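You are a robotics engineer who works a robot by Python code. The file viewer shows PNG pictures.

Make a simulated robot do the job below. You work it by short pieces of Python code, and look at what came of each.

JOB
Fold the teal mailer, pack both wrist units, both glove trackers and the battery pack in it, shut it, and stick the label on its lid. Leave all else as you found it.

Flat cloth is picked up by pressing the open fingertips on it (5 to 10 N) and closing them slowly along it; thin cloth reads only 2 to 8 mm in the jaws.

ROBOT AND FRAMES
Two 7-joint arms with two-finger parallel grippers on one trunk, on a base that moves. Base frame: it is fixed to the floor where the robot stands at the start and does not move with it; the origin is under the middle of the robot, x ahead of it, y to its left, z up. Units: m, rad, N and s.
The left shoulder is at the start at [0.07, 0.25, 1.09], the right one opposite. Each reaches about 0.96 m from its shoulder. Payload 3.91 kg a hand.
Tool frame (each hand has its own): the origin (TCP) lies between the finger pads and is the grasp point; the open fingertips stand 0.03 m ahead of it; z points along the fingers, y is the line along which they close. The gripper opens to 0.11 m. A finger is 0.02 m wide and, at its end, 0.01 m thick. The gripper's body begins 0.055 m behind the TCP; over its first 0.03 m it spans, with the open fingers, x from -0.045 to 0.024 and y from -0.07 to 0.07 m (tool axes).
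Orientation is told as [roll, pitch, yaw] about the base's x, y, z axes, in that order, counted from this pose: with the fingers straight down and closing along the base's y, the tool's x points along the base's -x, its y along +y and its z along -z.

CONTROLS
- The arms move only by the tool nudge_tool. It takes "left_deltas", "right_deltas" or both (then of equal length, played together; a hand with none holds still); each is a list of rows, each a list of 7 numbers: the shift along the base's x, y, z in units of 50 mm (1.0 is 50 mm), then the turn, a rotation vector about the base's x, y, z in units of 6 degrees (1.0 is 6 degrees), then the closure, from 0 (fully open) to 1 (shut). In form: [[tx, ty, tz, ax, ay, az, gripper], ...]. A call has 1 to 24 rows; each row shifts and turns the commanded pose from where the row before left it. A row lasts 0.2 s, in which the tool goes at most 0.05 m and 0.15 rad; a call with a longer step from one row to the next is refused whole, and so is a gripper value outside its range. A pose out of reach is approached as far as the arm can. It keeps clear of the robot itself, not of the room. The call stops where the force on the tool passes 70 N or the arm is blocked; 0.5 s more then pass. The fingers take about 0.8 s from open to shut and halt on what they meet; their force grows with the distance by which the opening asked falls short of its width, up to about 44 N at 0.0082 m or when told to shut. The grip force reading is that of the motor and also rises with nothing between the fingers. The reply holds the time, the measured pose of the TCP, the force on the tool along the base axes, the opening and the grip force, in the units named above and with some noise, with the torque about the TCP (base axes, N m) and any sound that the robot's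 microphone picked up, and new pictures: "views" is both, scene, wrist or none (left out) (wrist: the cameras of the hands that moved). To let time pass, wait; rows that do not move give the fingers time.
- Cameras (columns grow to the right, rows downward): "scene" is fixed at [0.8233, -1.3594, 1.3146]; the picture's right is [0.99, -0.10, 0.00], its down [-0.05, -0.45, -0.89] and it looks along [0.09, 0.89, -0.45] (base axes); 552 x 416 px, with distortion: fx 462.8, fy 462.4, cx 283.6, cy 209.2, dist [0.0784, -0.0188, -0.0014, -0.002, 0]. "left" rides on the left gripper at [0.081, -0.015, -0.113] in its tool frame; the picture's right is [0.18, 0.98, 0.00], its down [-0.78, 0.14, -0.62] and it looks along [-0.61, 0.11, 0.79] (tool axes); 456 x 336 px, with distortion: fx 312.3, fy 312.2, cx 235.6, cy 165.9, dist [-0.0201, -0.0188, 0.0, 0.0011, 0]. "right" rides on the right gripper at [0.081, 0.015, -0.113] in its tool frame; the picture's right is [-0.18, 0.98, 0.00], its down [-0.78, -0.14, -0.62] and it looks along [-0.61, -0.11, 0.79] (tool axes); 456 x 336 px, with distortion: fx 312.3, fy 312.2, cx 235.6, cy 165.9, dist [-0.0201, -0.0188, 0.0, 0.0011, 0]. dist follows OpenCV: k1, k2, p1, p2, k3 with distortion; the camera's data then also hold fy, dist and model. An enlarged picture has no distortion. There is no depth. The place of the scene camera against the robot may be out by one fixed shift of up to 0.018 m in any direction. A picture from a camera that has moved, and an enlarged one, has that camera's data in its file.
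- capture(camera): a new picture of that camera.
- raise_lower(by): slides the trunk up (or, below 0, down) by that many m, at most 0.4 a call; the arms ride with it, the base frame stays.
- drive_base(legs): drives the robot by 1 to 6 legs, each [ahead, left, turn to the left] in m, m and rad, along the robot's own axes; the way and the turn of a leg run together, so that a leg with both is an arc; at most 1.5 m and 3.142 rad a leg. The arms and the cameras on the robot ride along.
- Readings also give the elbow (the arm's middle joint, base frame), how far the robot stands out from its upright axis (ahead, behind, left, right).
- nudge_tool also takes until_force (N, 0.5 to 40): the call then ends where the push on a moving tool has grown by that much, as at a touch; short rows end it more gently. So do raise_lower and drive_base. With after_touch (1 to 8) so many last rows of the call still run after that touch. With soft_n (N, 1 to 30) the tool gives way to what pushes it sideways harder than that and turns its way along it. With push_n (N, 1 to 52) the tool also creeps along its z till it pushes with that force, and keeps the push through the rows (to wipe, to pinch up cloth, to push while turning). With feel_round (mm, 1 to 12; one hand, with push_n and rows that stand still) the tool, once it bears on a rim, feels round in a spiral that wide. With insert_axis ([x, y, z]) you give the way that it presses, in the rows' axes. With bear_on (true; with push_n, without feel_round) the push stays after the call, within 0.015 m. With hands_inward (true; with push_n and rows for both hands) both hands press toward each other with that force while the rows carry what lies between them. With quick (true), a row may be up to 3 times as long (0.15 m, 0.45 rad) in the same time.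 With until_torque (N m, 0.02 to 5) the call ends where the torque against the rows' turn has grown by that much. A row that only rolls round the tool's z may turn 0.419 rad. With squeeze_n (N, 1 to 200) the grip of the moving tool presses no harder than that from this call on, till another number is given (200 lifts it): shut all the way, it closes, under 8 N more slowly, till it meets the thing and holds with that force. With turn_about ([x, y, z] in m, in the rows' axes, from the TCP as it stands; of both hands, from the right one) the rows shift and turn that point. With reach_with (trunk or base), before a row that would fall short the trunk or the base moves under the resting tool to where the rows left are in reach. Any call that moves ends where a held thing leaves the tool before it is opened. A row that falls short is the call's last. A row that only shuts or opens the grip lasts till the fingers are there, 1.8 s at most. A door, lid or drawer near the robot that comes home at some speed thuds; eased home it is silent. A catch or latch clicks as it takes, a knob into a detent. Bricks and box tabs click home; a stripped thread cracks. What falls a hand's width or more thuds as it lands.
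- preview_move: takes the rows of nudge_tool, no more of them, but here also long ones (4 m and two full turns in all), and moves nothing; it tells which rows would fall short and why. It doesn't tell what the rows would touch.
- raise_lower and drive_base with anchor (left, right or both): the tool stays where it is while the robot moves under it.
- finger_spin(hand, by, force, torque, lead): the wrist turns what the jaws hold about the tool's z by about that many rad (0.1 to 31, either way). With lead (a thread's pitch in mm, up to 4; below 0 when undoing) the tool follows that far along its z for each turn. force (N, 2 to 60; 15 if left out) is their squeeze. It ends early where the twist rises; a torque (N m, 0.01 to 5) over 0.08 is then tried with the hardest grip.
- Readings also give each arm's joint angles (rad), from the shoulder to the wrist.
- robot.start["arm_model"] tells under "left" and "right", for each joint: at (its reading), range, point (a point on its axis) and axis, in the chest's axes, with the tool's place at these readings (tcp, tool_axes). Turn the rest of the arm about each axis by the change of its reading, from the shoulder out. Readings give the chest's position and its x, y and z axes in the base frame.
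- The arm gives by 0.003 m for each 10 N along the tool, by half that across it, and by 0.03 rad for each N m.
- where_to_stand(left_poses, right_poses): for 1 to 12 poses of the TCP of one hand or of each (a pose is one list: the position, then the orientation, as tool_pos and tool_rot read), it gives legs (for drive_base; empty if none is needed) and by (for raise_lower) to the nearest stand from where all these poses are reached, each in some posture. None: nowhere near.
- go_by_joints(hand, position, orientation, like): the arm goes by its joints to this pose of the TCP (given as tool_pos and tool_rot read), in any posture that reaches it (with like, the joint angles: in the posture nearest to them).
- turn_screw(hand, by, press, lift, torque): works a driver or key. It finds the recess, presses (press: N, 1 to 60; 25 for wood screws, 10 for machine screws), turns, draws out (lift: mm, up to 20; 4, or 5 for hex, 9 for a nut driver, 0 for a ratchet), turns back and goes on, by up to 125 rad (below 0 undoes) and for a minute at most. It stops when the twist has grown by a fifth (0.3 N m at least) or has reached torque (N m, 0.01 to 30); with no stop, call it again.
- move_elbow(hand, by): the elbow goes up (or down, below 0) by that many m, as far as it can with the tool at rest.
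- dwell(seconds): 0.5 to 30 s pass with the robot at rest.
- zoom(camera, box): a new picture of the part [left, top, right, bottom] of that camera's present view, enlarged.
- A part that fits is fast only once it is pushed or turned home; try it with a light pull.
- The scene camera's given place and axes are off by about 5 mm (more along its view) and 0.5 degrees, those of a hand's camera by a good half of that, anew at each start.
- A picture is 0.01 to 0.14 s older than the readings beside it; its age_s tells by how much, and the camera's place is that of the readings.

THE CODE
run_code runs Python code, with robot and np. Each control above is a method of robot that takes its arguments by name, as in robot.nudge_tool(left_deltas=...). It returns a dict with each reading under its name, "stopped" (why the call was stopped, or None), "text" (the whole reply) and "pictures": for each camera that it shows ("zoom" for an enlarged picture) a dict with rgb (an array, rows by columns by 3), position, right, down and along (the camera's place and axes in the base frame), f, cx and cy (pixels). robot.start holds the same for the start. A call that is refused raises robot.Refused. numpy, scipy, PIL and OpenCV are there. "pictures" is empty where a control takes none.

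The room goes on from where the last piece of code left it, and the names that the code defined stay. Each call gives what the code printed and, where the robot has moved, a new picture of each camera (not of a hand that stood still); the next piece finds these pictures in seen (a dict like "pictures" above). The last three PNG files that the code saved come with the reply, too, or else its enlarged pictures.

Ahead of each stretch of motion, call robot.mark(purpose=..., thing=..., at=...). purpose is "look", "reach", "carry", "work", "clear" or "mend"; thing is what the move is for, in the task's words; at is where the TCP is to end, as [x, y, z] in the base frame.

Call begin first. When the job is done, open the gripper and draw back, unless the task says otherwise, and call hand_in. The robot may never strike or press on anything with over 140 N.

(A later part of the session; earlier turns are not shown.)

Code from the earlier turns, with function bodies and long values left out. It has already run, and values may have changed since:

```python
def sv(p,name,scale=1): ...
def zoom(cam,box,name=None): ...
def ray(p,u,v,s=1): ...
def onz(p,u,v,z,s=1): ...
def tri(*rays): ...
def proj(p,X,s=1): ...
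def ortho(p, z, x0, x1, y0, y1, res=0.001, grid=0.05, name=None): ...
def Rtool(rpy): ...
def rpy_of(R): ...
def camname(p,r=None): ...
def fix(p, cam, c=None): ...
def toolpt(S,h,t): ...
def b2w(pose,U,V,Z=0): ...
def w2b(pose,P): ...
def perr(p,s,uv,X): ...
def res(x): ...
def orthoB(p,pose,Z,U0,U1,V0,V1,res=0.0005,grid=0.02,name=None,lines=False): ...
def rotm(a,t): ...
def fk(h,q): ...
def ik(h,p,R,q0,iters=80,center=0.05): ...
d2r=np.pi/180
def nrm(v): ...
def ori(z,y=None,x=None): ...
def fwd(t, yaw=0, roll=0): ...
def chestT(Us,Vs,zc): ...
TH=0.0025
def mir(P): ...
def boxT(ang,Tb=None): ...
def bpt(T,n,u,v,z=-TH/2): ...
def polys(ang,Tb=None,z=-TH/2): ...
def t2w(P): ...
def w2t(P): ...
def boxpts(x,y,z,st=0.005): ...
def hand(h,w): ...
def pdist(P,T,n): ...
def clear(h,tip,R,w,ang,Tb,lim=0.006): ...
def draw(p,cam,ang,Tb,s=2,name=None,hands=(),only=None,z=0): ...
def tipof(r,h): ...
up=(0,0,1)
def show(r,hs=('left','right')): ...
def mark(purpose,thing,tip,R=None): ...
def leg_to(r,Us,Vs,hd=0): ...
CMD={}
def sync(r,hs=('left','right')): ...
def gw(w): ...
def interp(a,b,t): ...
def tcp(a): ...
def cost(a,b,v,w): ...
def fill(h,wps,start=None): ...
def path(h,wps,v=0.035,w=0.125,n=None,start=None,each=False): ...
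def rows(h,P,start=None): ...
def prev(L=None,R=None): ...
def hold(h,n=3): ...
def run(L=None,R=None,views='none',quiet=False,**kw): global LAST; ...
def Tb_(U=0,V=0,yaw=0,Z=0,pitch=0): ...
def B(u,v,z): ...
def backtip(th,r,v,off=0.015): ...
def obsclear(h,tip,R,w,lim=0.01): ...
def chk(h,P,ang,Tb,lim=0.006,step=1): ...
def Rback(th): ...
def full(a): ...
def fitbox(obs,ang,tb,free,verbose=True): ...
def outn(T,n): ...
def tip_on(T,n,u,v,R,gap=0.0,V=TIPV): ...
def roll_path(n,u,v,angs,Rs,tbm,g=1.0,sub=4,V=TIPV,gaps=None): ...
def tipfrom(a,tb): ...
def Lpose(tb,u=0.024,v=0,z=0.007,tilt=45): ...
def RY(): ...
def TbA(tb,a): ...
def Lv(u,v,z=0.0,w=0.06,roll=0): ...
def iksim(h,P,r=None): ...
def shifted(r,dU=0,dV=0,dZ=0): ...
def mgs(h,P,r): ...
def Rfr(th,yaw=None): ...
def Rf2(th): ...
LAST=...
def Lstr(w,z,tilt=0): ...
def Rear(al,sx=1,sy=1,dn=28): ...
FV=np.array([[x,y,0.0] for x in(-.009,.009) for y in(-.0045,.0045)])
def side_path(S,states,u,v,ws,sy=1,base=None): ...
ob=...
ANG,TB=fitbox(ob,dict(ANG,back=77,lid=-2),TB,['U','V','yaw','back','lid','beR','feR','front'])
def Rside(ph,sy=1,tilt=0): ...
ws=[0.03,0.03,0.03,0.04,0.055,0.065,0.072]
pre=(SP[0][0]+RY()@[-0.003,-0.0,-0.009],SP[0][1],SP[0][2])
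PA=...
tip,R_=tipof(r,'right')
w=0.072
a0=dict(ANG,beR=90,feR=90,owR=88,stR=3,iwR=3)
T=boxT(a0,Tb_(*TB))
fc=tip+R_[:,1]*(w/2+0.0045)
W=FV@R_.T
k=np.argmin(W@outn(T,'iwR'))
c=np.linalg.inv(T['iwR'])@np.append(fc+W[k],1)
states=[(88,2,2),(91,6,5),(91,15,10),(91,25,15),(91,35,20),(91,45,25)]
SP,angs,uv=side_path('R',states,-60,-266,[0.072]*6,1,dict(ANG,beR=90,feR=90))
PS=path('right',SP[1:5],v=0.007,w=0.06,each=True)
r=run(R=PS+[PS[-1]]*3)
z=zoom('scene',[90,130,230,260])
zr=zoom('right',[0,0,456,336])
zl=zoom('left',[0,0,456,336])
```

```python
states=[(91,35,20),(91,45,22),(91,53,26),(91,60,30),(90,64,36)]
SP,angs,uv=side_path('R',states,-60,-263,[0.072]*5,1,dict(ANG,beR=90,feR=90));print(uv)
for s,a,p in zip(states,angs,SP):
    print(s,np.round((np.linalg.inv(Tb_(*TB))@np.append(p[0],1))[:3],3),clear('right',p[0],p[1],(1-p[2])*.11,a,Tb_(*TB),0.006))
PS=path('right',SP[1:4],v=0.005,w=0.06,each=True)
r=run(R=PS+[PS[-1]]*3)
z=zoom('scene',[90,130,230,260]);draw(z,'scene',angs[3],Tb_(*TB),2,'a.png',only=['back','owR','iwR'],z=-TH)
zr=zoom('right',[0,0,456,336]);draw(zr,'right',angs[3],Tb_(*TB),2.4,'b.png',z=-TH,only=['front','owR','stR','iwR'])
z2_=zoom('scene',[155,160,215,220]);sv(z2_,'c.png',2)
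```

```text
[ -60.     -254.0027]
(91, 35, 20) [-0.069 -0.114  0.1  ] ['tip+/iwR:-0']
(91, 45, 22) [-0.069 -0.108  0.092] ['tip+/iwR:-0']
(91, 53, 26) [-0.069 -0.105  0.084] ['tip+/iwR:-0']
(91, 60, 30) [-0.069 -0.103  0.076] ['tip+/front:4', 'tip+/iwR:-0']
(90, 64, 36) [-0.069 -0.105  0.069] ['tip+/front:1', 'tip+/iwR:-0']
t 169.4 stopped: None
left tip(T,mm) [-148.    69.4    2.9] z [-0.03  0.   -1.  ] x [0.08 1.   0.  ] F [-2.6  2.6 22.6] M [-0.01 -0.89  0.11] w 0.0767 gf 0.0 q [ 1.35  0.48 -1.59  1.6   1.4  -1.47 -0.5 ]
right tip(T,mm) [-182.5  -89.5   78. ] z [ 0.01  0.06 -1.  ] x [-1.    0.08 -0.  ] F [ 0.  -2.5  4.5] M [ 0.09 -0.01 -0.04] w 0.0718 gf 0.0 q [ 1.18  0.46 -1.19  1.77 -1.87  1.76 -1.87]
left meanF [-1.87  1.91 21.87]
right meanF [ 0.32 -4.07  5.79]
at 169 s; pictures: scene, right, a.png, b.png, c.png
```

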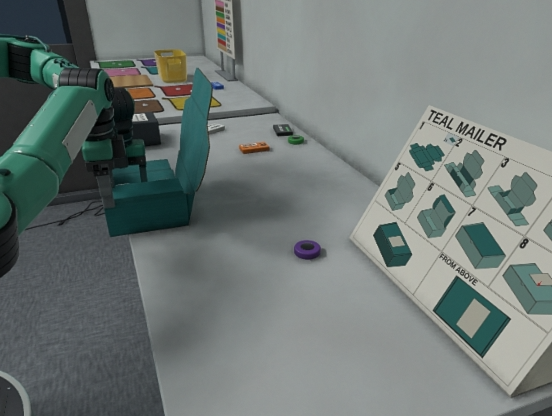

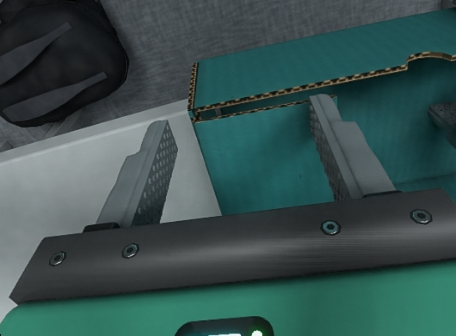

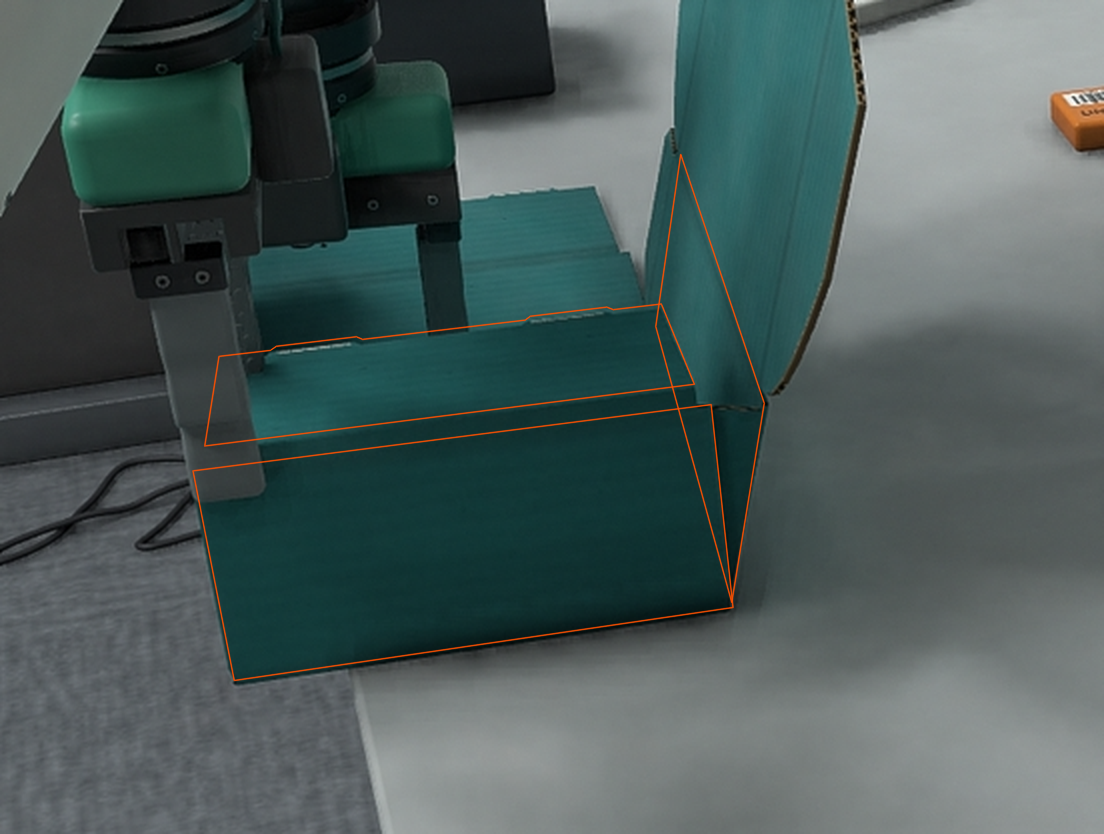

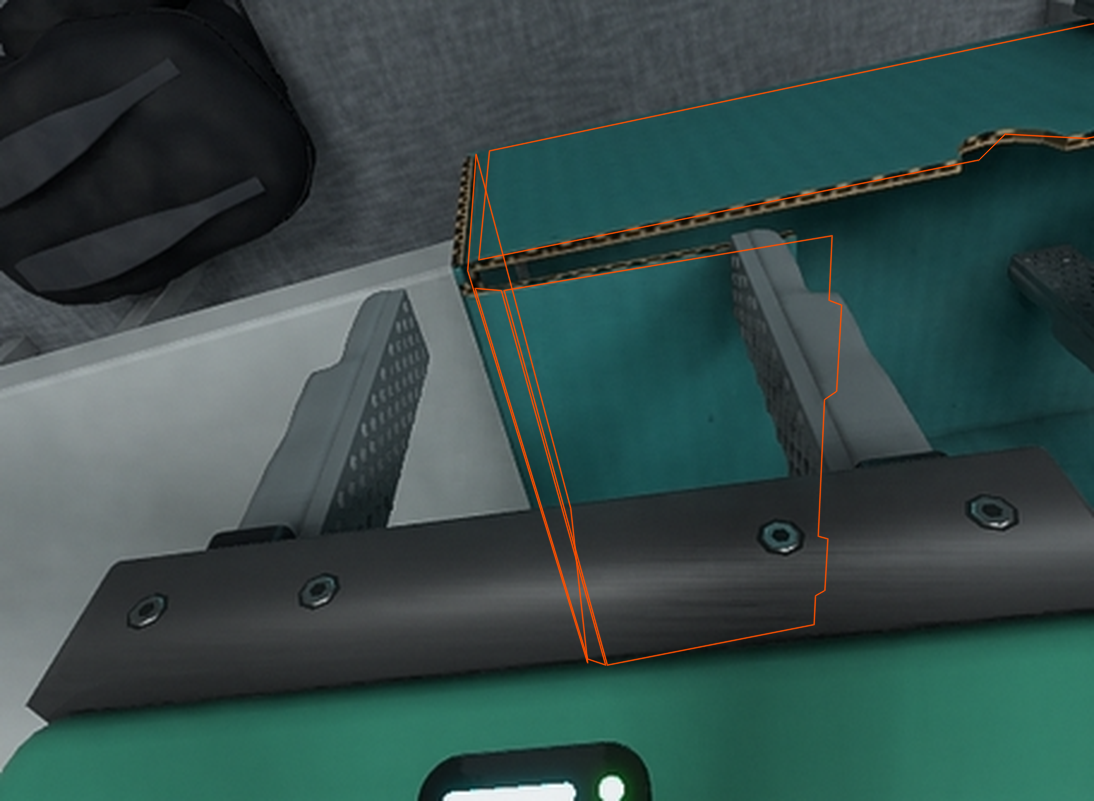

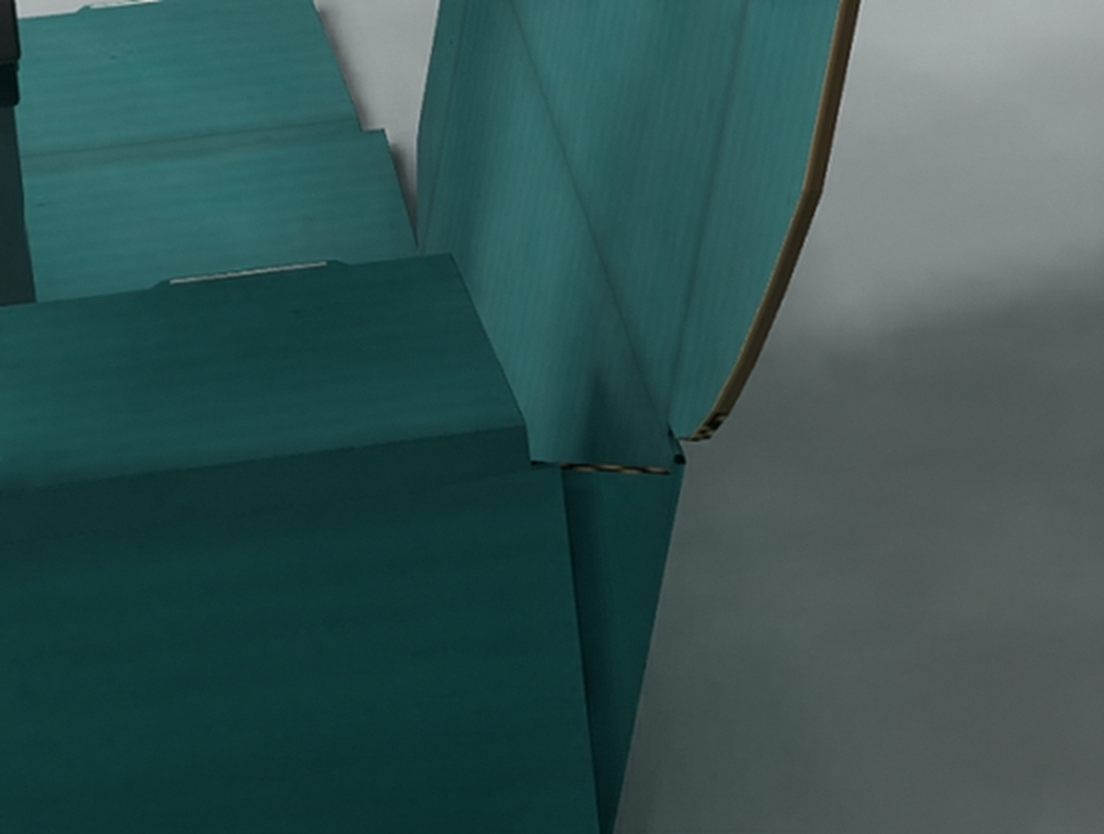

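```python
import inspect
names=['zoom','sv','fix','draw','fitbox','boxT','bpt','Tb_','B','RY','ori','fwd','rotm','up','gw','tipof','sync','path','run','prev','show','mark','clear','obsclear','chk','roll_path','outn','side_path','Rside','Rear','Lstr','iksim','mgs','shifted','leg_to','orthoB','ray','onz','tri','proj','t2w','w2t']
ps=robot.capture(camera='scene')['pictures']['scene']; pl=robot.capture(camera='left')['pictures']['left']; pr=robot.capture(camera='right')['pictures']['right']
sv(ps,'s.png',2); sv(pl,'l.png',2); sv(pr,'r.png',2)
```

```text
at 169 s; pictures: s.png, l.png, r.png
```

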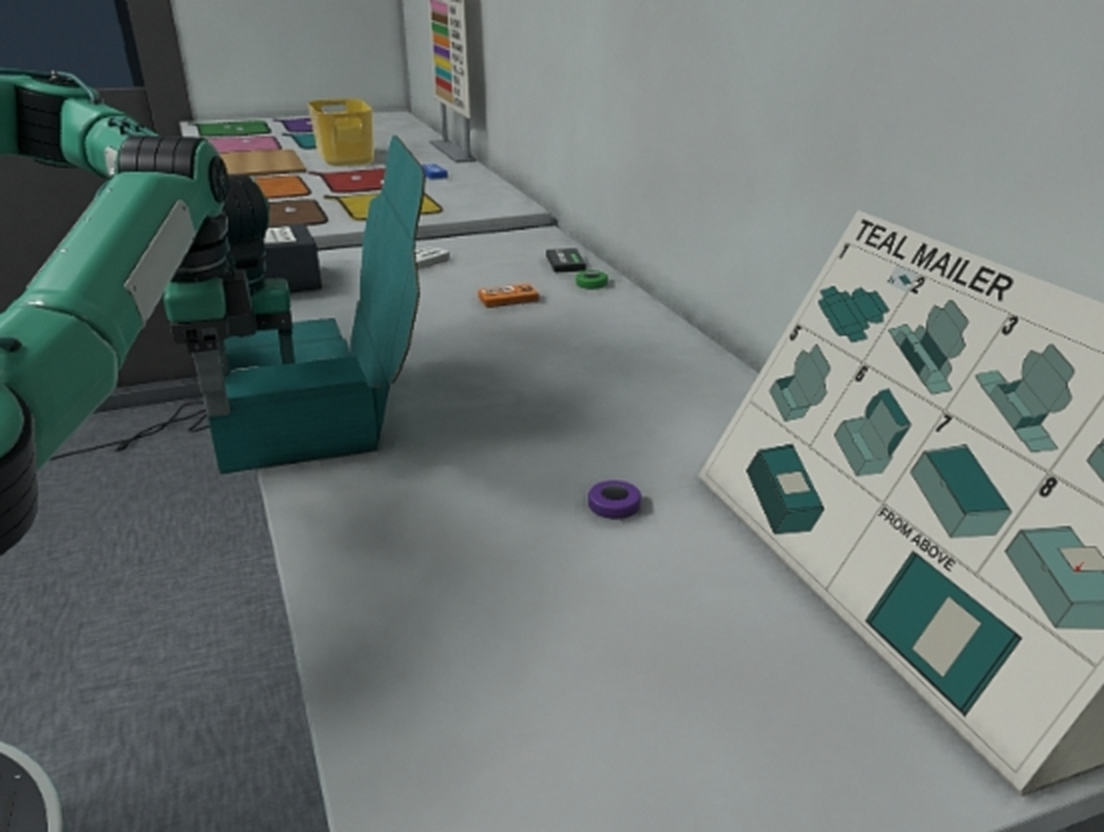

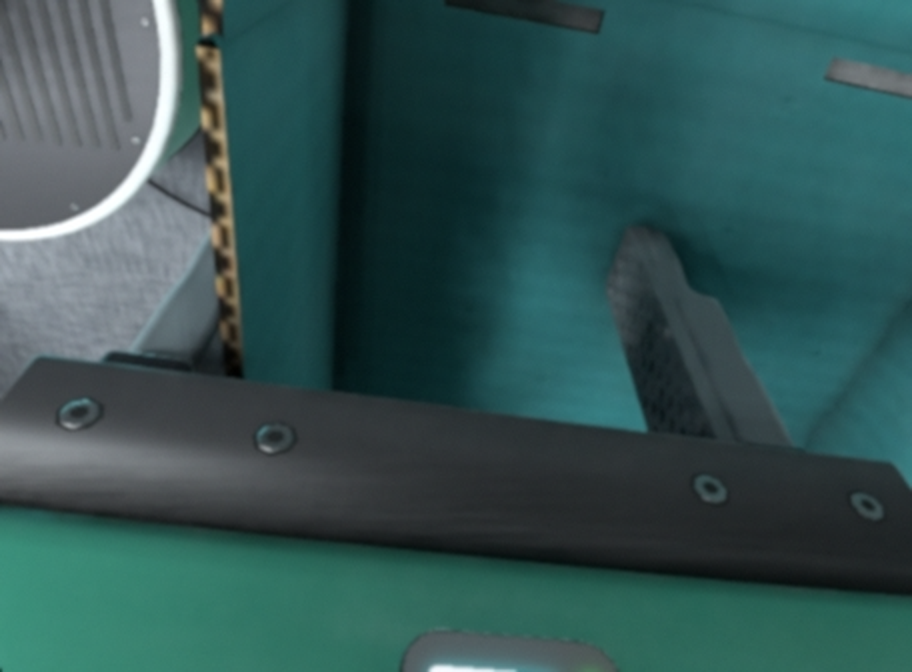

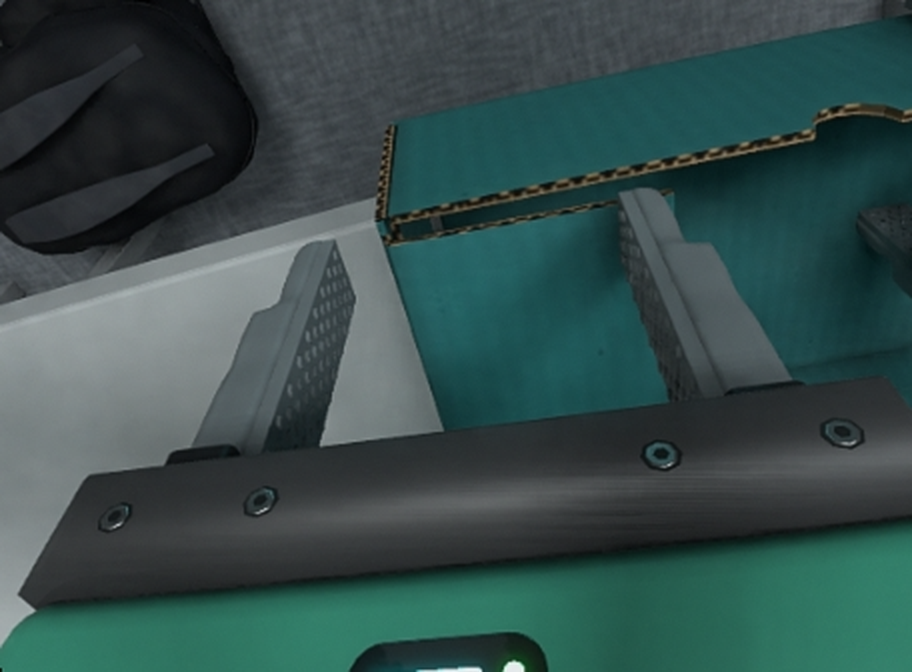

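```python
def pinch_pose(th,r,u,vout,sy=1,roll=0,base=None):
    h2v=np.interp(th,[5,45,90],[-119.5,-118,-116]);h2z=np.interp(th,[5,45,90],[80.8,79,75])
    c,s=np.cos(th*d2r),np.sin(th*d2r)
    vin=h2v+r*c+1.25*s; z=h2z-r*s+1.25*c
    w=(vin-vout)/1e3
    R=RY()@fwd(0,0,roll*sy)
    return (B(u/1e3,sy*(vin+vout)/2e3,z/1e3),R,gw(w))
print(np.round(np.linalg.inv(Tb_(*TB))@np.r_[CMD['right'][0],1]*1e3,1))
wp=[pinch_pose(20,53,-68,-132,roll=2),pinch_pose(32,49,-64,-126.5,roll=1),pinch_pose(46,46,-61,-125.5),pinch_pose(60,45,-59,-125.5)]
P=path('right',wp,v=0.008,each=True)
for p in P: print(np.round(np.linalg.inv(Tb_(*TB))@np.r_[p[0],1]*1e3,1)[:3],round((1-p[2])*110,1))
print(mgs('right',P,LAST))
mark('work','right inner wall of the mailer',P[-1][0],P[-1][1])
r=run(R=P+[P[-1]]*2)
```

```text
[ -69.  -103.5   76.2 1000. ]
[ -68.5 -101.9   69.7] 67.6
[ -68.  -100.4   63.2] 63.3
[ -66.  -100.9   58.9] 56.8
[ -64.  -101.4   54.7] 50.2
[ -62.5 -103.3   50.7] 45.3
[ -61.  -105.3   46.7] 40.4
[ -60.  -107.5   43. ] 36.1
[ -59.  -109.6   39.3] 31.7
(array([0.3 , 0.34, 0.38, 0.41, 0.43, 0.46, 0.48, 0.5 ]), array([ 1.4 ,  0.48, -1.58,  1.69, -1.73,  1.5 , -1.87]), np.float64(1.5))
  >> ['stops so far: 1, the hardest at 71 N', 'stopped in row 10 (right hand): the force on the tool passed its limit at 71 N (the readings are from after the stop); the commanded pose is now the measured one']
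t 171.7 stopped: stopped in row 10 (right hand): the force on the tool passed its limit at 71 N (the readings are from after the stop); the commanded pose is now the measured one
left tip(T,mm) [-142.3   70.3    2.4] z [-0. -0. -1.] x [ 0.08  1.   -0.  ] F [-0.  -2.2  7.3] M [-0.06 -0.34 -0.01] w 0.077 gf 0.5 q [ 1.36  0.48 -1.59  1.61  1.38 -1.46 -0.5 ]
right tip(T,mm) [-176.1  -90.4   69.9] z [-0.01  0.02 -1.  ] x [-1.    0.06  0.01] F [1.6 5.3 5.3] M [ 0.48 -0.1  -0.01] w 0.0558 gf 0.0 q [ 1.19  0.44 -1.22  1.73 -1.87  1.78 -1.9 ]
left meanF [10.89 -2.96 13.68]
right meanF [-26.49  -2.19  65.61]
at 172 s; hardest force stop 71 N; pictures: scene, right, left
```

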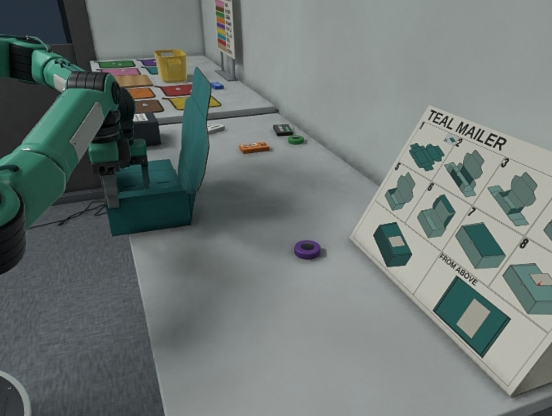

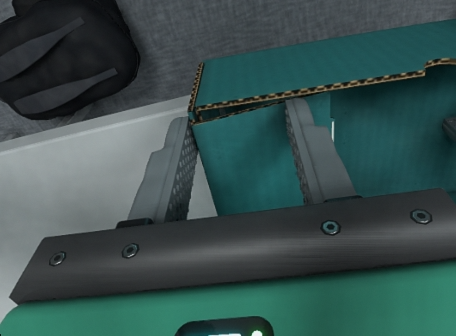

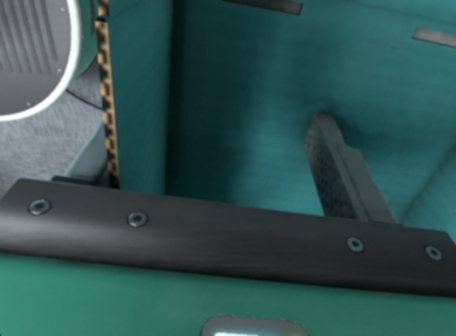

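```python
print(r['text'])
z1=zoom('scene',[90,120,220,250],'z1.png')
z2=zoom('right',[150,40,400,230],'z2.png')
z3=zoom('left',[60,0,456,230],'z3.png')
```

```text
time: 171.7
left_tool_pos: [0.5529, -0.3092, 0.8335]
left_tool_rot: [-0.002, -0.002, -1.371]
left_ft_force: [0.6, -2.1, 7.3]
left_mean force: [11.28, 0.16, 13.68]
left_wrist_torque: [0.04, -0.34, -0.01]
left_gripper_width: 0.077
left_gripper_force: 0.5
left_joint angles: [1.356, 0.485, -1.587, 1.609, 1.377, -1.461, -0.496]
left_elbow: [0.2982, -0.0397, 1.0701]
right_tool_pos: [0.5652, -0.4734, 0.901]
right_tool_rot: [0.016, 0.012, 0.216]
right_ft_force: [0.1, 5.5, 5.3]
right_mean force: [-24.86, -9.42, 65.61]
right_wrist_torque: [0.49, 0.04, -0.01]
right_gripper_width: 0.0558
right_gripper_force: 0.0
right_joint angles: [1.194, 0.438, -1.22, 1.728, -1.874, 1.782, -1.899]
right_elbow: [0.5005, -0.8364, 1.0172]
right joints allow a turn about the tool's z of: [4.887, -1.047]
trunk travel left (down, up): [-0.584, 0.356]
robot x, y, heading: [-0.0011, -0.5542, 0.264]
stands out: [0.658, 0.29, 0.488, 0.48]
chest position: [0.0014, -0.5541, 1.1478]
chest axes: [[0.9661, 0.2581, -0.0038], [-0.2581, 0.9661, 0.0001], [0.0037, 0.0009, 1.0]]
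stops so far: 1, the hardest at 71 N
stopped in row 10 (right hand): the force on the tool passed its limit at 71 N (the readings are from after the stop); the commanded pose is now the measured one
at 172 s; pictures: z1.png, z2.png, z3.png
```

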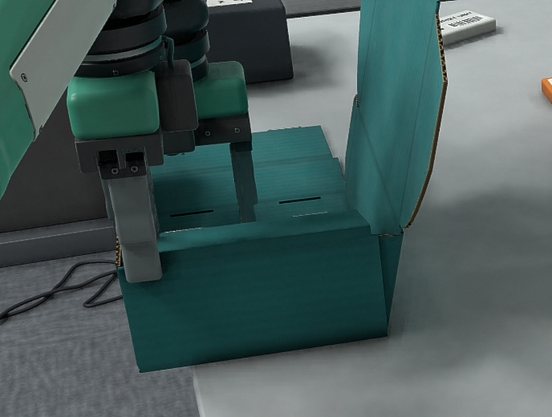

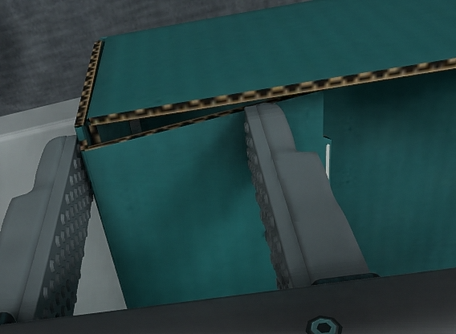

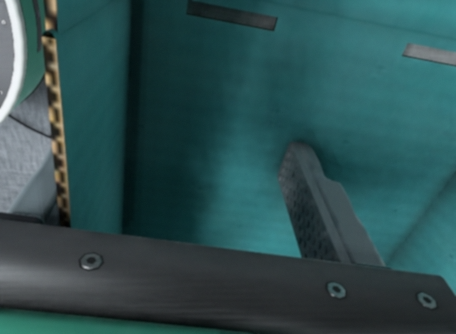

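```python
A=dict(ANG,owR=90,stR=28,iwR=79)
draw(z1,'scene',A,Tb_(*TB),2,'d1.png')
draw(z2,'right',A,Tb_(*TB),2,'d2.png')
draw(z3,'left',A,Tb_(*TB),2,'d3.png')
```

```text
at 172 s; pictures: d1.png, d2.png, d3.png
```

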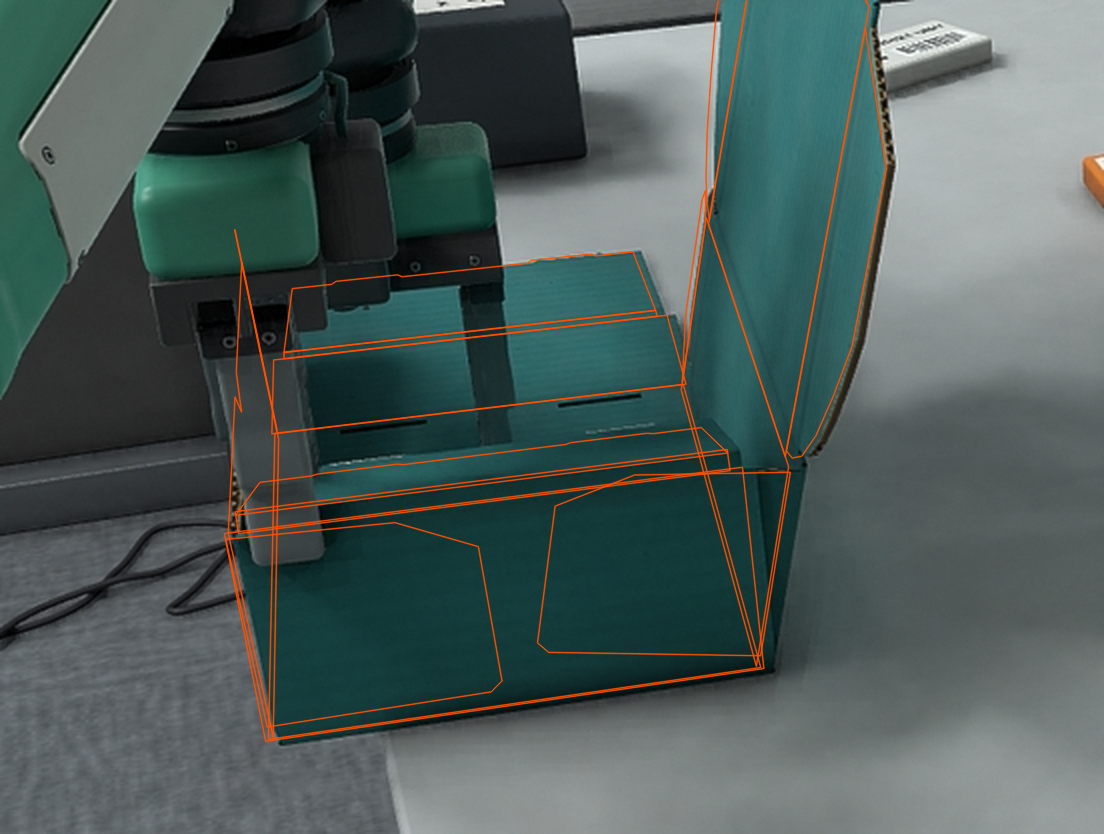

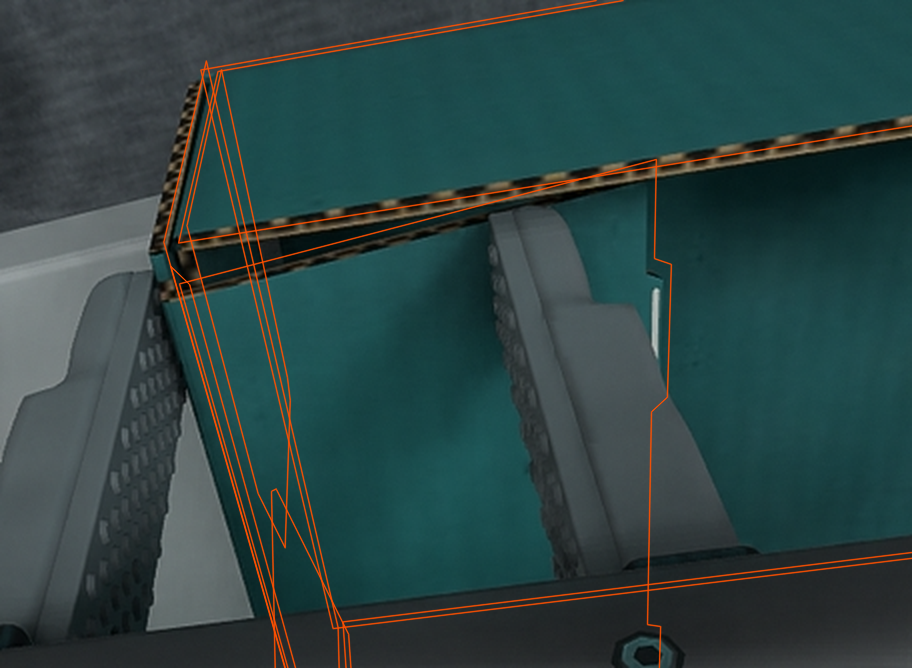

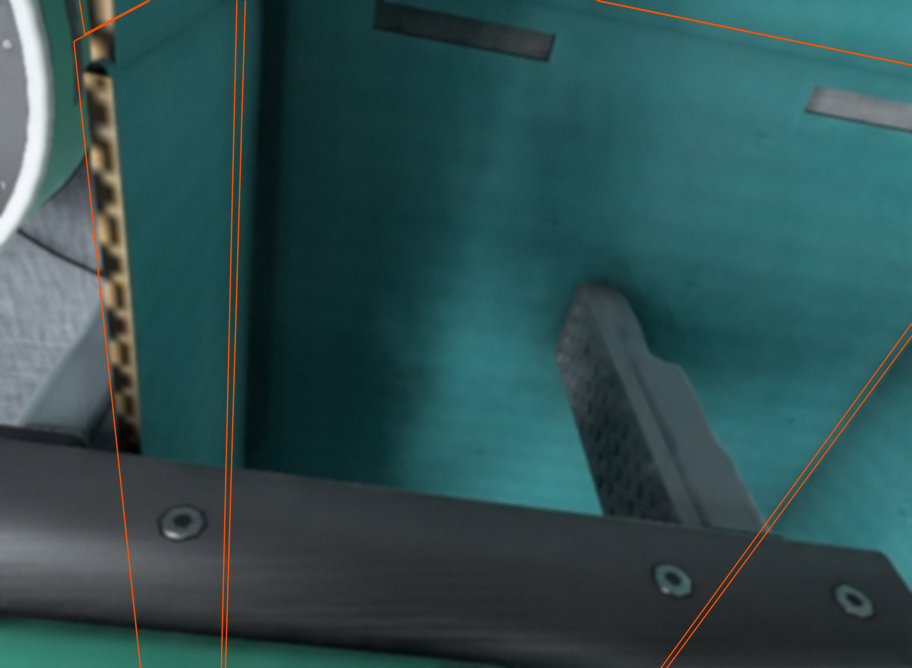

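```python
obs=[('scene',z1,2,(279,744),'owR',-80.6,-123,-0.0025),('scene',z1,2,(774,671),'owR',80.6,-123,-0.0025),
('scene',z1,2,(384,427),'base',-42,116),('scene',z1,2,(600,400.5),'base',42,116),
('scene',z1,2,(806,463),'back',154.5,-120,-0.0025),('scene',z1,2,(641,251),'iwL',73.5,278.5),
('scene',z1,2,(891,163),'lfR',222,-178.4,-0.00125),
('left',z3,2,(464,31),'base',-42,116),('left',z3,2,(97,74),'front',-154.5,120,-0.00125),
('right',z2,2,(150,252),'owR',-80.6,-199,-0.0025),('right',z2,2,(181,249),'front',-154.5,-120,-0.00125),('right',z2,2,(196,82),'owR',-80.6,-123,-0.00125),
('right',z2,2,(165,297),'iwR',-76.5,-206,-0.0025),('right',z2,2,(646,181),'iwR',-73.5,-278.5,-0.0025),('right',z2,2,(646,272),'iwR',-57,-278.5,-0.0025)]
a,t=fitbox(obs,dict(A,stR=15,iwR=90),TB,['U','V','yaw','back','front','owR','stR','iwR','lid'])
draw(z2,'right',a,Tb_(*t),2,'d2.png',z=-0.0025,only=['owR','stR','iwR','front'])
z4=zoom('right',[175,85,235,145],'z4.png')
z5=zoom('scene',[165,170,205,205],'z5.png')
```

```text
{'U': -0.1031, 'V': 0.0043, 'yaw': -4.4, 'back': 76.4, 'front': 88.7, 'owR': 90.5, 'stR': 17.3, 'iwR': 91.4, 'lid': -7.2} res mm [-1.3  0.2 -0.   0.2 -0.6  0.5 -0.3  0.7  0.1  1.4 -0.1  0.2 -0.4 57.5  0.5 -0.7 -0.1 -1.4 -0.1  1.8 -1.   0.6  0.4 -0.7  1.7  2.3 -0.2 -0.  -0.4
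  0.9]
at 172 s; pictures: d2.png, z4.png, z5.png
```

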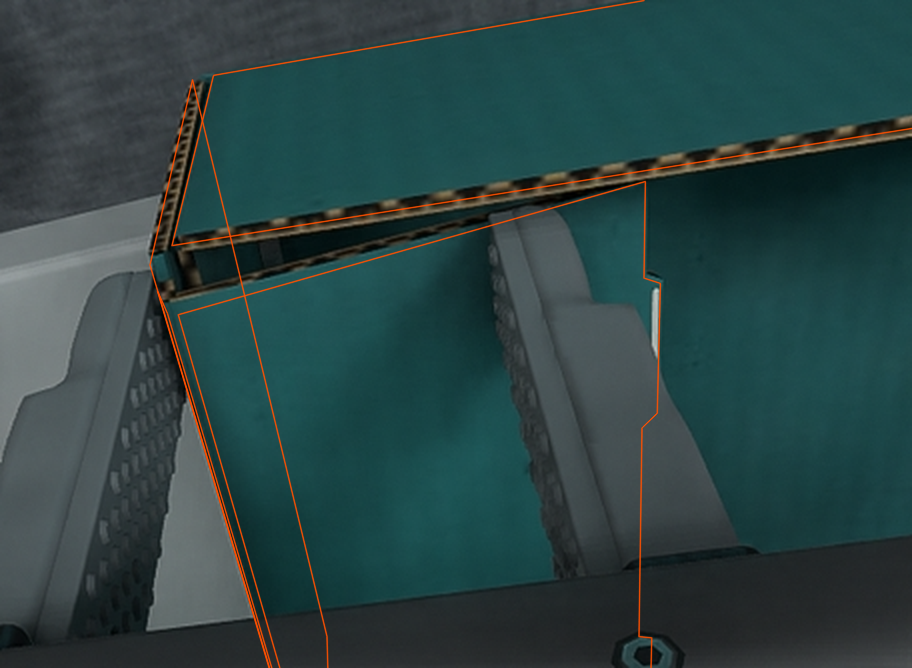

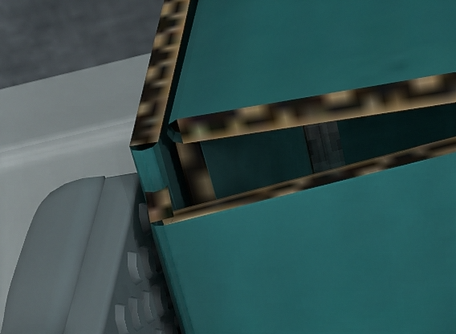

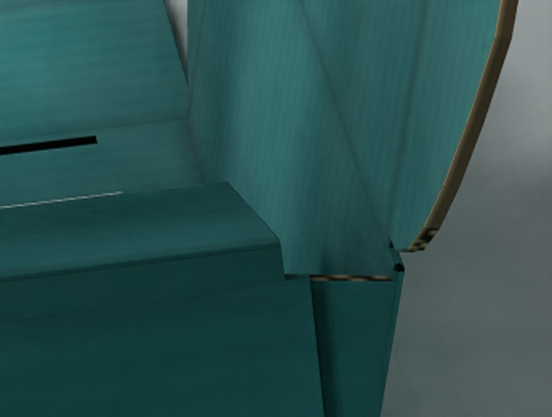

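```python
TB[:]=[t[0],t[1],t[2],0]; ANG.update(back=76.4,front=88.7,owR=90.5,stR=10,iwR=98,lid=-1.3)
sync(LAST)
ZO=3.0
def corner_pose(psi,s,zo,th,r,h2=(-121.7,81.5),gap=0.8,ue=None,tb=None,sy=1,vin=None,zin=None):
    tb=tb or TB; M=Tb_(*tb)
    c,sn=np.cos(psi*d2r),np.sin(psi*d2r); n=np.array([sn,c,0]); tt=np.array([-c,sn,0])
    C=np.array([-80.6 if ue is None else ue,-124.25,zo]); Po=C+s*tt-gap*n
    vi=h2[0]+r*np.cos(th*d2r)+1.25*np.sin(th*d2r) if vin is None else vin
    zi=h2[1]-r*np.sin(th*d2r)+1.25*np.cos(th*d2r) if zin is None else zin
    wh=(vi+9*sn-Po[1])/c; Pi=Po+wh*n; Pi[2]=zi
    y=Pi-Po; w=np.linalg.norm(y); y/=w
    x=tt; z=np.cross(x,y); R=np.stack([x,y,z],1)
    tip=(Pi+Po)/2+[0,0,ZO]
    return ((M@np.r_[tip/1e3,1])[:3],M[:3,:3]@R,gw(w/1e3))
def inb(p,tb=None): return np.round((np.linalg.inv(Tb_(*(tb or TB)))@np.r_[p,1])[:3]*1e3,1)
print(inb(CMD['right'][0]),inb(CMD['left'][0]))
wp=[corner_pose(8,-9,65,15,52,ue=-77),corner_pose(17,-9,63,14,51),corner_pose(28,-4,61,13,49),corner_pose(38,0,60,13,47),corner_pose(48,2.7,59,13,45)]
for p in wp:
    print(inb(p[0]),np.round(p[1][:,2],2),round((1-p[2])*110,1),clear('right',p[0]-[0,0,ZO/1e3],p[1],(1-p[2])*.11,dict(ANG,iwR=94),Tb_(*TB),0.004))
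print(mgs('right',wp,LAST))
# hand-hand clearance
from scipy.spatial import cKDTree
def hpts(h,p): 
    return np.concatenate([(P-[0,0,.03])@p[1].T+p[0] for P in hand(h,(1-p[2])*.11).values()])
def hh(pl,pr): return cKDTree(hpts('left',pl)).query(hpts('right',pr))[0].min()
print([round(hh(CMD['left'],p)*1e3) for p in wp])
def rigid(p,tb0,tb1):
    M=Tb_(*tb1)@np.linalg.inv(Tb_(*tb0)); return ((M@np.r_[p[0],1])[:3],M[:3,:3]@p[1],p[2])
piv=B(0,0.062,0)
def tb_about(piv,tb,dyaw,dU=0,dV=0):
    c=piv[:2]+rotm([0,0,1],dyaw*d2r)[:2,:2]@(np.array(tb[:2])-piv[:2])+[dU,dV]; return [c[0],c[1],tb[2]+dyaw,0]
TB2=tb_about(piv,TB,12,0.008)
print(TB2,[np.round((Tb_(*TB2)@[u/1e3,v/1e3,0,1])[:2]*1e3) for u,v in[(-80.6,-124),(-80,123),(-73.5,278.5),(73.5,278.5)]])
M2=Tb_(*TB2);R2=M2[:3,:3]
def B2(u,v,z): return (M2@[u/1e3,v/1e3,z/1e3,1])[:3]
for nm,tip,R in [('flapV',B2(115,168,175),R2@ori((0,0,-1),x=(0,1,0))),('flapV2',B2(75,168,175),R2@ori((0,0,-1),x=(0,1,0))),('flap45',B2(115,150,175),R2@ori((0,-1,-1),x=up)),('tuck45',B2(135,90,250),R2@ori((0,-1,-1),x=up)),('tuck20',B2(135,85,250),R2@ori((0,-1,-.35),x=up)),('tuck20b',B2(70,85,260),R2@ori((0,-1,-.35),x=up))]:
    P=path('left',[(CMD['left'][0]+[0,0,.12],None,None),(tip,R,0.3)],v=0.05,w=0.2)
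    m=mgs('left',P,LAST);print(nm,np.round(m[0][-4:],2),m[1],m[2])
```

```text
[ -65.5 -100.    69.9] [-44.1  62.7   2.4]
[-64.2 -98.1  70.1] [ 0.02  0.07 -1.  ] 57.1 ['tip+/iwR:-1', 'tip-/feR:4', 'tip-/owR:1', 'tip-/stR:3']
[-63.3 -98.5  69.7] [ 0.04  0.11 -0.99] 61.5 ['tip+/iwR:0', 'tip-/front:4', 'tip-/feR:4', 'tip-/owR:1', 'tip-/stR:4']
[-62.2 -98.1  69.3] [ 0.09  0.14 -0.99] 65.9 ['tip+/iwR:1', 'tip-/front:3', 'tip-/feR:3', 'tip-/owR:1']
[-59.7 -97.5  69.1] [ 0.12  0.13 -0.99] 70.6 ['tip+/iwR:1', 'tip-/front:3', 'tip-/feR:3', 'tip-/owR:1']
[-54.2 -96.8  68.8] [ 0.14  0.11 -0.98] 78.7 ['tip+/iwR:1', 'tip-/front:2', 'tip-/feR:2', 'tip-/owR:1']
(array([0.32, 0.38, 0.44, 0.46, 0.47]), array([ 1.28,  0.52, -1.36,  1.8 , -1.9 ,  1.54, -1.01]), np.float64(1.54))
[66, 69, 69, 69, 58]
[np.float64(-0.08217590454196408), np.float64(0.004687983287069382), np.float64(7.592526434919756), 0] [array([-146., -129.]), array([-178.,  116.]), array([-192.,  271.]), array([-46., 290.])]
flapV [0.41 0.4  0.39 0.38] [ 1.64  0.46 -1.57  1.07  1.61 -1.63 -0.81] 1.51
flapV2 [0.41 0.4  0.39 0.38] [ 1.64  0.54 -1.56  1.27  1.61 -1.63 -0.69] 1.51
flap45 [-0.1  -0.18 -0.26 -0.34] [ 1.12  0.53 -0.67  1.16  1.59 -1.53 -3.  ] 0.96
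tuck45 [-0.08 -0.16 -0.24 -0.32] [ 1.3   0.41 -0.73  1.02  1.59 -1.56 -3.  ] 1.05
tuck20 [-0.11 -0.2  -0.28 -0.36] [ 1.05  0.29 -0.27  1.05  1.59 -1.52 -3.  ] 0.54
tuck20b [-0.07 -0.16 -0.23 -0.3 ] [ 0.91  0.34 -0.24  1.37  1.59 -1.51 -3.  ] 0.49
at 172 s; pictures: none, as the robot has not moved
```

```python
Lp=(CMD['left'][0]+[0,0,-0.0065],CMD['left'][1],CMD['left'][2])
PR=[CMD['right']]*1+path('right',wp,v=0.008,w=0.09,each=True)
print(len(PR))
mark('mend','front corner of the mailer',PR[-1][0],PR[-1][1])
r=run(L=[Lp],R=PR+[PR[-1]]*2)
z2=zoom('right',[120,30,400,236],'z2.png'); z1=zoom('scene',[90,120,220,250],'z1.png')
```

```text
12
  >> ['stops so far: 1, the hardest at 71 N']
t 174.6 stopped: None
left tip(T,mm) [-141.8   70.4    1. ] z [ 0.01 -0.   -1.  ] x [ 0.08  1.   -0.  ] F [-1.   2.8 19.9] M [-0.01 -0.78  0.06] w 0.0769 gf 1.0 q [ 1.35  0.48 -1.59  1.61  1.36 -1.45 -0.49]
right tip(T,mm) [-168.2  -88.7   68.3] z [ 0.13  0.1  -0.99] x [-0.61  0.79  0.  ] F [-0.8  2.3  2.8] M [ 0.12 -0.04  0.13] w 0.0792 gf 0.2 q [ 1.14  0.48 -1.19  1.81 -1.99  1.67 -1.05]
left meanF [ 0.52  1.84 18.46]
right meanF [-1.23  2.64  3.  ]
at 175 s; pictures: scene, right, z2.png, z1.png
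```

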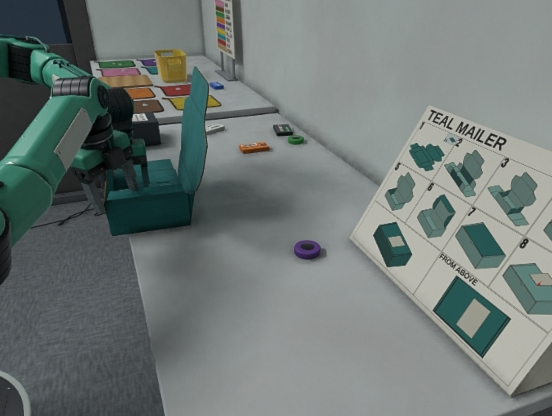

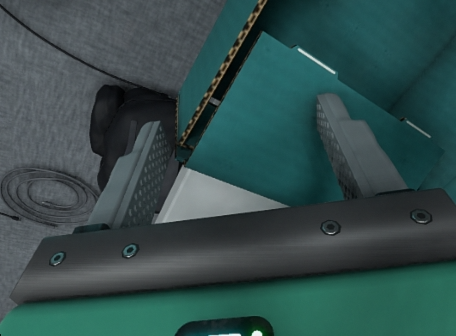

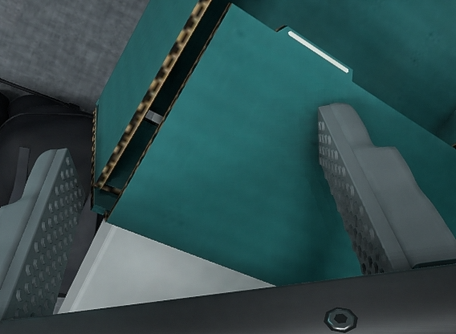

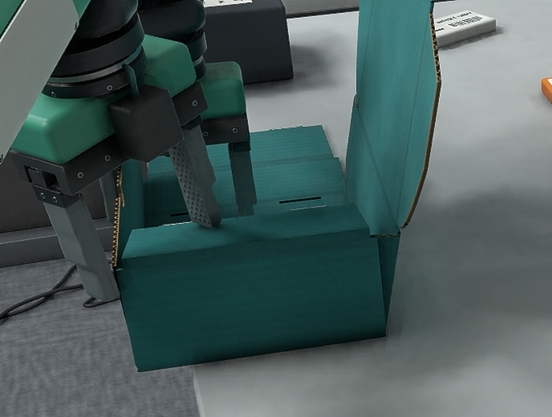

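```python
tipR,RR=tipof(r,'right')
obs=[('scene',z1,1,(137.5,371.5),'owR',-80.6,-123,-0.0025),('scene',z1,1,(385,335),'owR',80.6,-123,-0.0025),
('scene',z1,1,(300,200),'base',42,116),('scene',z1,1,(399,231),'back',154.5,-120,-0.0025),('scene',z1,1,(320.5,126),'iwL',73.5,278.5),
('right',z2,1,(91,208),'owR',-80.6,-199,-0.0025),('right',z2,1,(98,186),'front',-154.5,-120,-0.00125),('right',z2,1,(95,111),'owR',-80.6,-123,-0.00125),
('right',z2,1,(108,221),'iwR',-76.5,-206,-0.0025),('right',z2,1,(232,3),'iwR',-73.5,-278.5,-0.0025),('right',z2,1,(353,82),'iwR',-27,-278.5,-0.0025)]
a,t=fitbox(obs,ANG,TB,['U','V','yaw','back','front','owR','stR','iwR'])
z6=zoom('right',[130,90,230,170],'z6.png')
draw(z6,'right',a,Tb_(*t),2,'d2.png',z=-0.0025,only=['owR','stR','iwR','front'],hands=[('right',tipR,RR,r['right_gripper_width'])])
z7=zoom('scene',[95,185,135,225],'z7.png')
```

```text
{'U': -0.1027, 'V': 0.0051, 'yaw': -4.4, 'back': 78.6, 'front': 88.2, 'owR': 88.0, 'stR': 9.2, 'iwR': 94.0} res mm [ 0.2 -0.   1.4  0.1 -0.2  0.3 -0.1  1.  -0.  -0.8  0.1  0.1 -0.3  0.9 -0.2 -3.4 -0.3  0.4  0.  -0.1  0.1 -0.3]
at 175 s; pictures: z6.png, d2.png, z7.png
```

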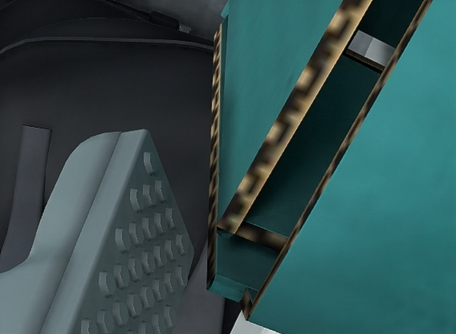

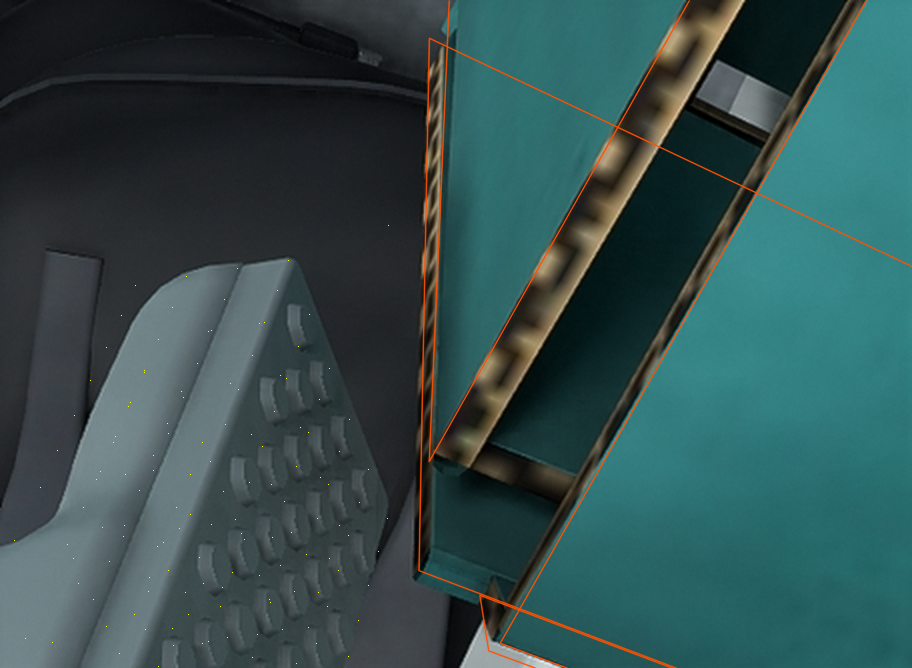

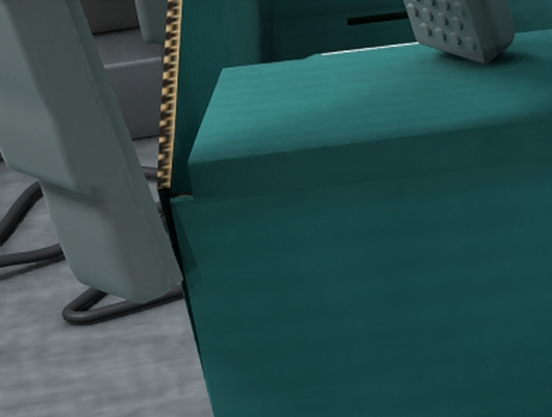

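```python
TB[:]=[t[0],t[1],t[2],0]; ANG.update(back=78.6,front=88.2,owR=88,stR=9,iwR=94)
sync(r,['right'])
wp=[corner_pose(48,2.7,57,18,45,gap=0.3),corner_pose(48,2.7,53,28,45,gap=0.3),corner_pose(48,2.7,46,42,45,gap=0.3,h2=(-121,81.3))]
PR=path('right',wp,v=0.0045,w=0.09,each=True)
for p in PR: print(inb(p[0]),round((1-p[2])*110,1))
mark('work','right inner wall of the mailer',PR[-1][0],PR[-1][1])
r=run(R=PR,until_force=12,squeeze_n=15)
z2=zoom('right',[120,30,400,236],'z2.png'); z1=zoom('scene',[90,120,220,250],'z1.png')
```

```text
[-56.3 -97.8  67.1] 77.6
[-54.5 -97.1  65.9] 76.6
[-55.3 -97.9  63.1] 74.2
[-56.1 -98.6  60.2] 71.9
[-57.1 -99.5  57.5] 69.1
[ -58.1 -100.3   54.8] 66.4
[ -59.1 -101.2   52.1] 63.7
  >> ['stops so far: 1, the hardest at 71 N', "stopped in row 6 (right hand): the force on the tool changed by as much as was asked; the commanded pose now lies on the row's line, as far along as the tool got"]
t 176.3 stopped: stopped in row 6 (right hand): the force on the tool changed by as much as was asked; the commanded pose now lies on the row's line, as far along as the tool got
left tip(T,mm) [-140.5   69.8    1. ] z [ 0.01 -0.   -1.  ] x [ 0.08  1.   -0.  ] F [0.6 0.2 1.3] M [-0.01 -0.16 -0.01] w 0.0772 gf 1.4 q [ 1.35  0.49 -1.59  1.62  1.36 -1.45 -0.48]
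right tip(T,mm) [-162.6  -89.6   63.9] z [ 0.1   0.07 -0.99] x [-0.61  0.79 -0.01] F [-0.7  0.3  1.5] M [ 0.11 -0.18  0.12] w 0.0733 gf 5.5 q [ 1.16  0.46 -1.2   1.78 -1.98  1.7  -1.05]
at 176 s; pictures: scene, right, z2.png, z1.png
```

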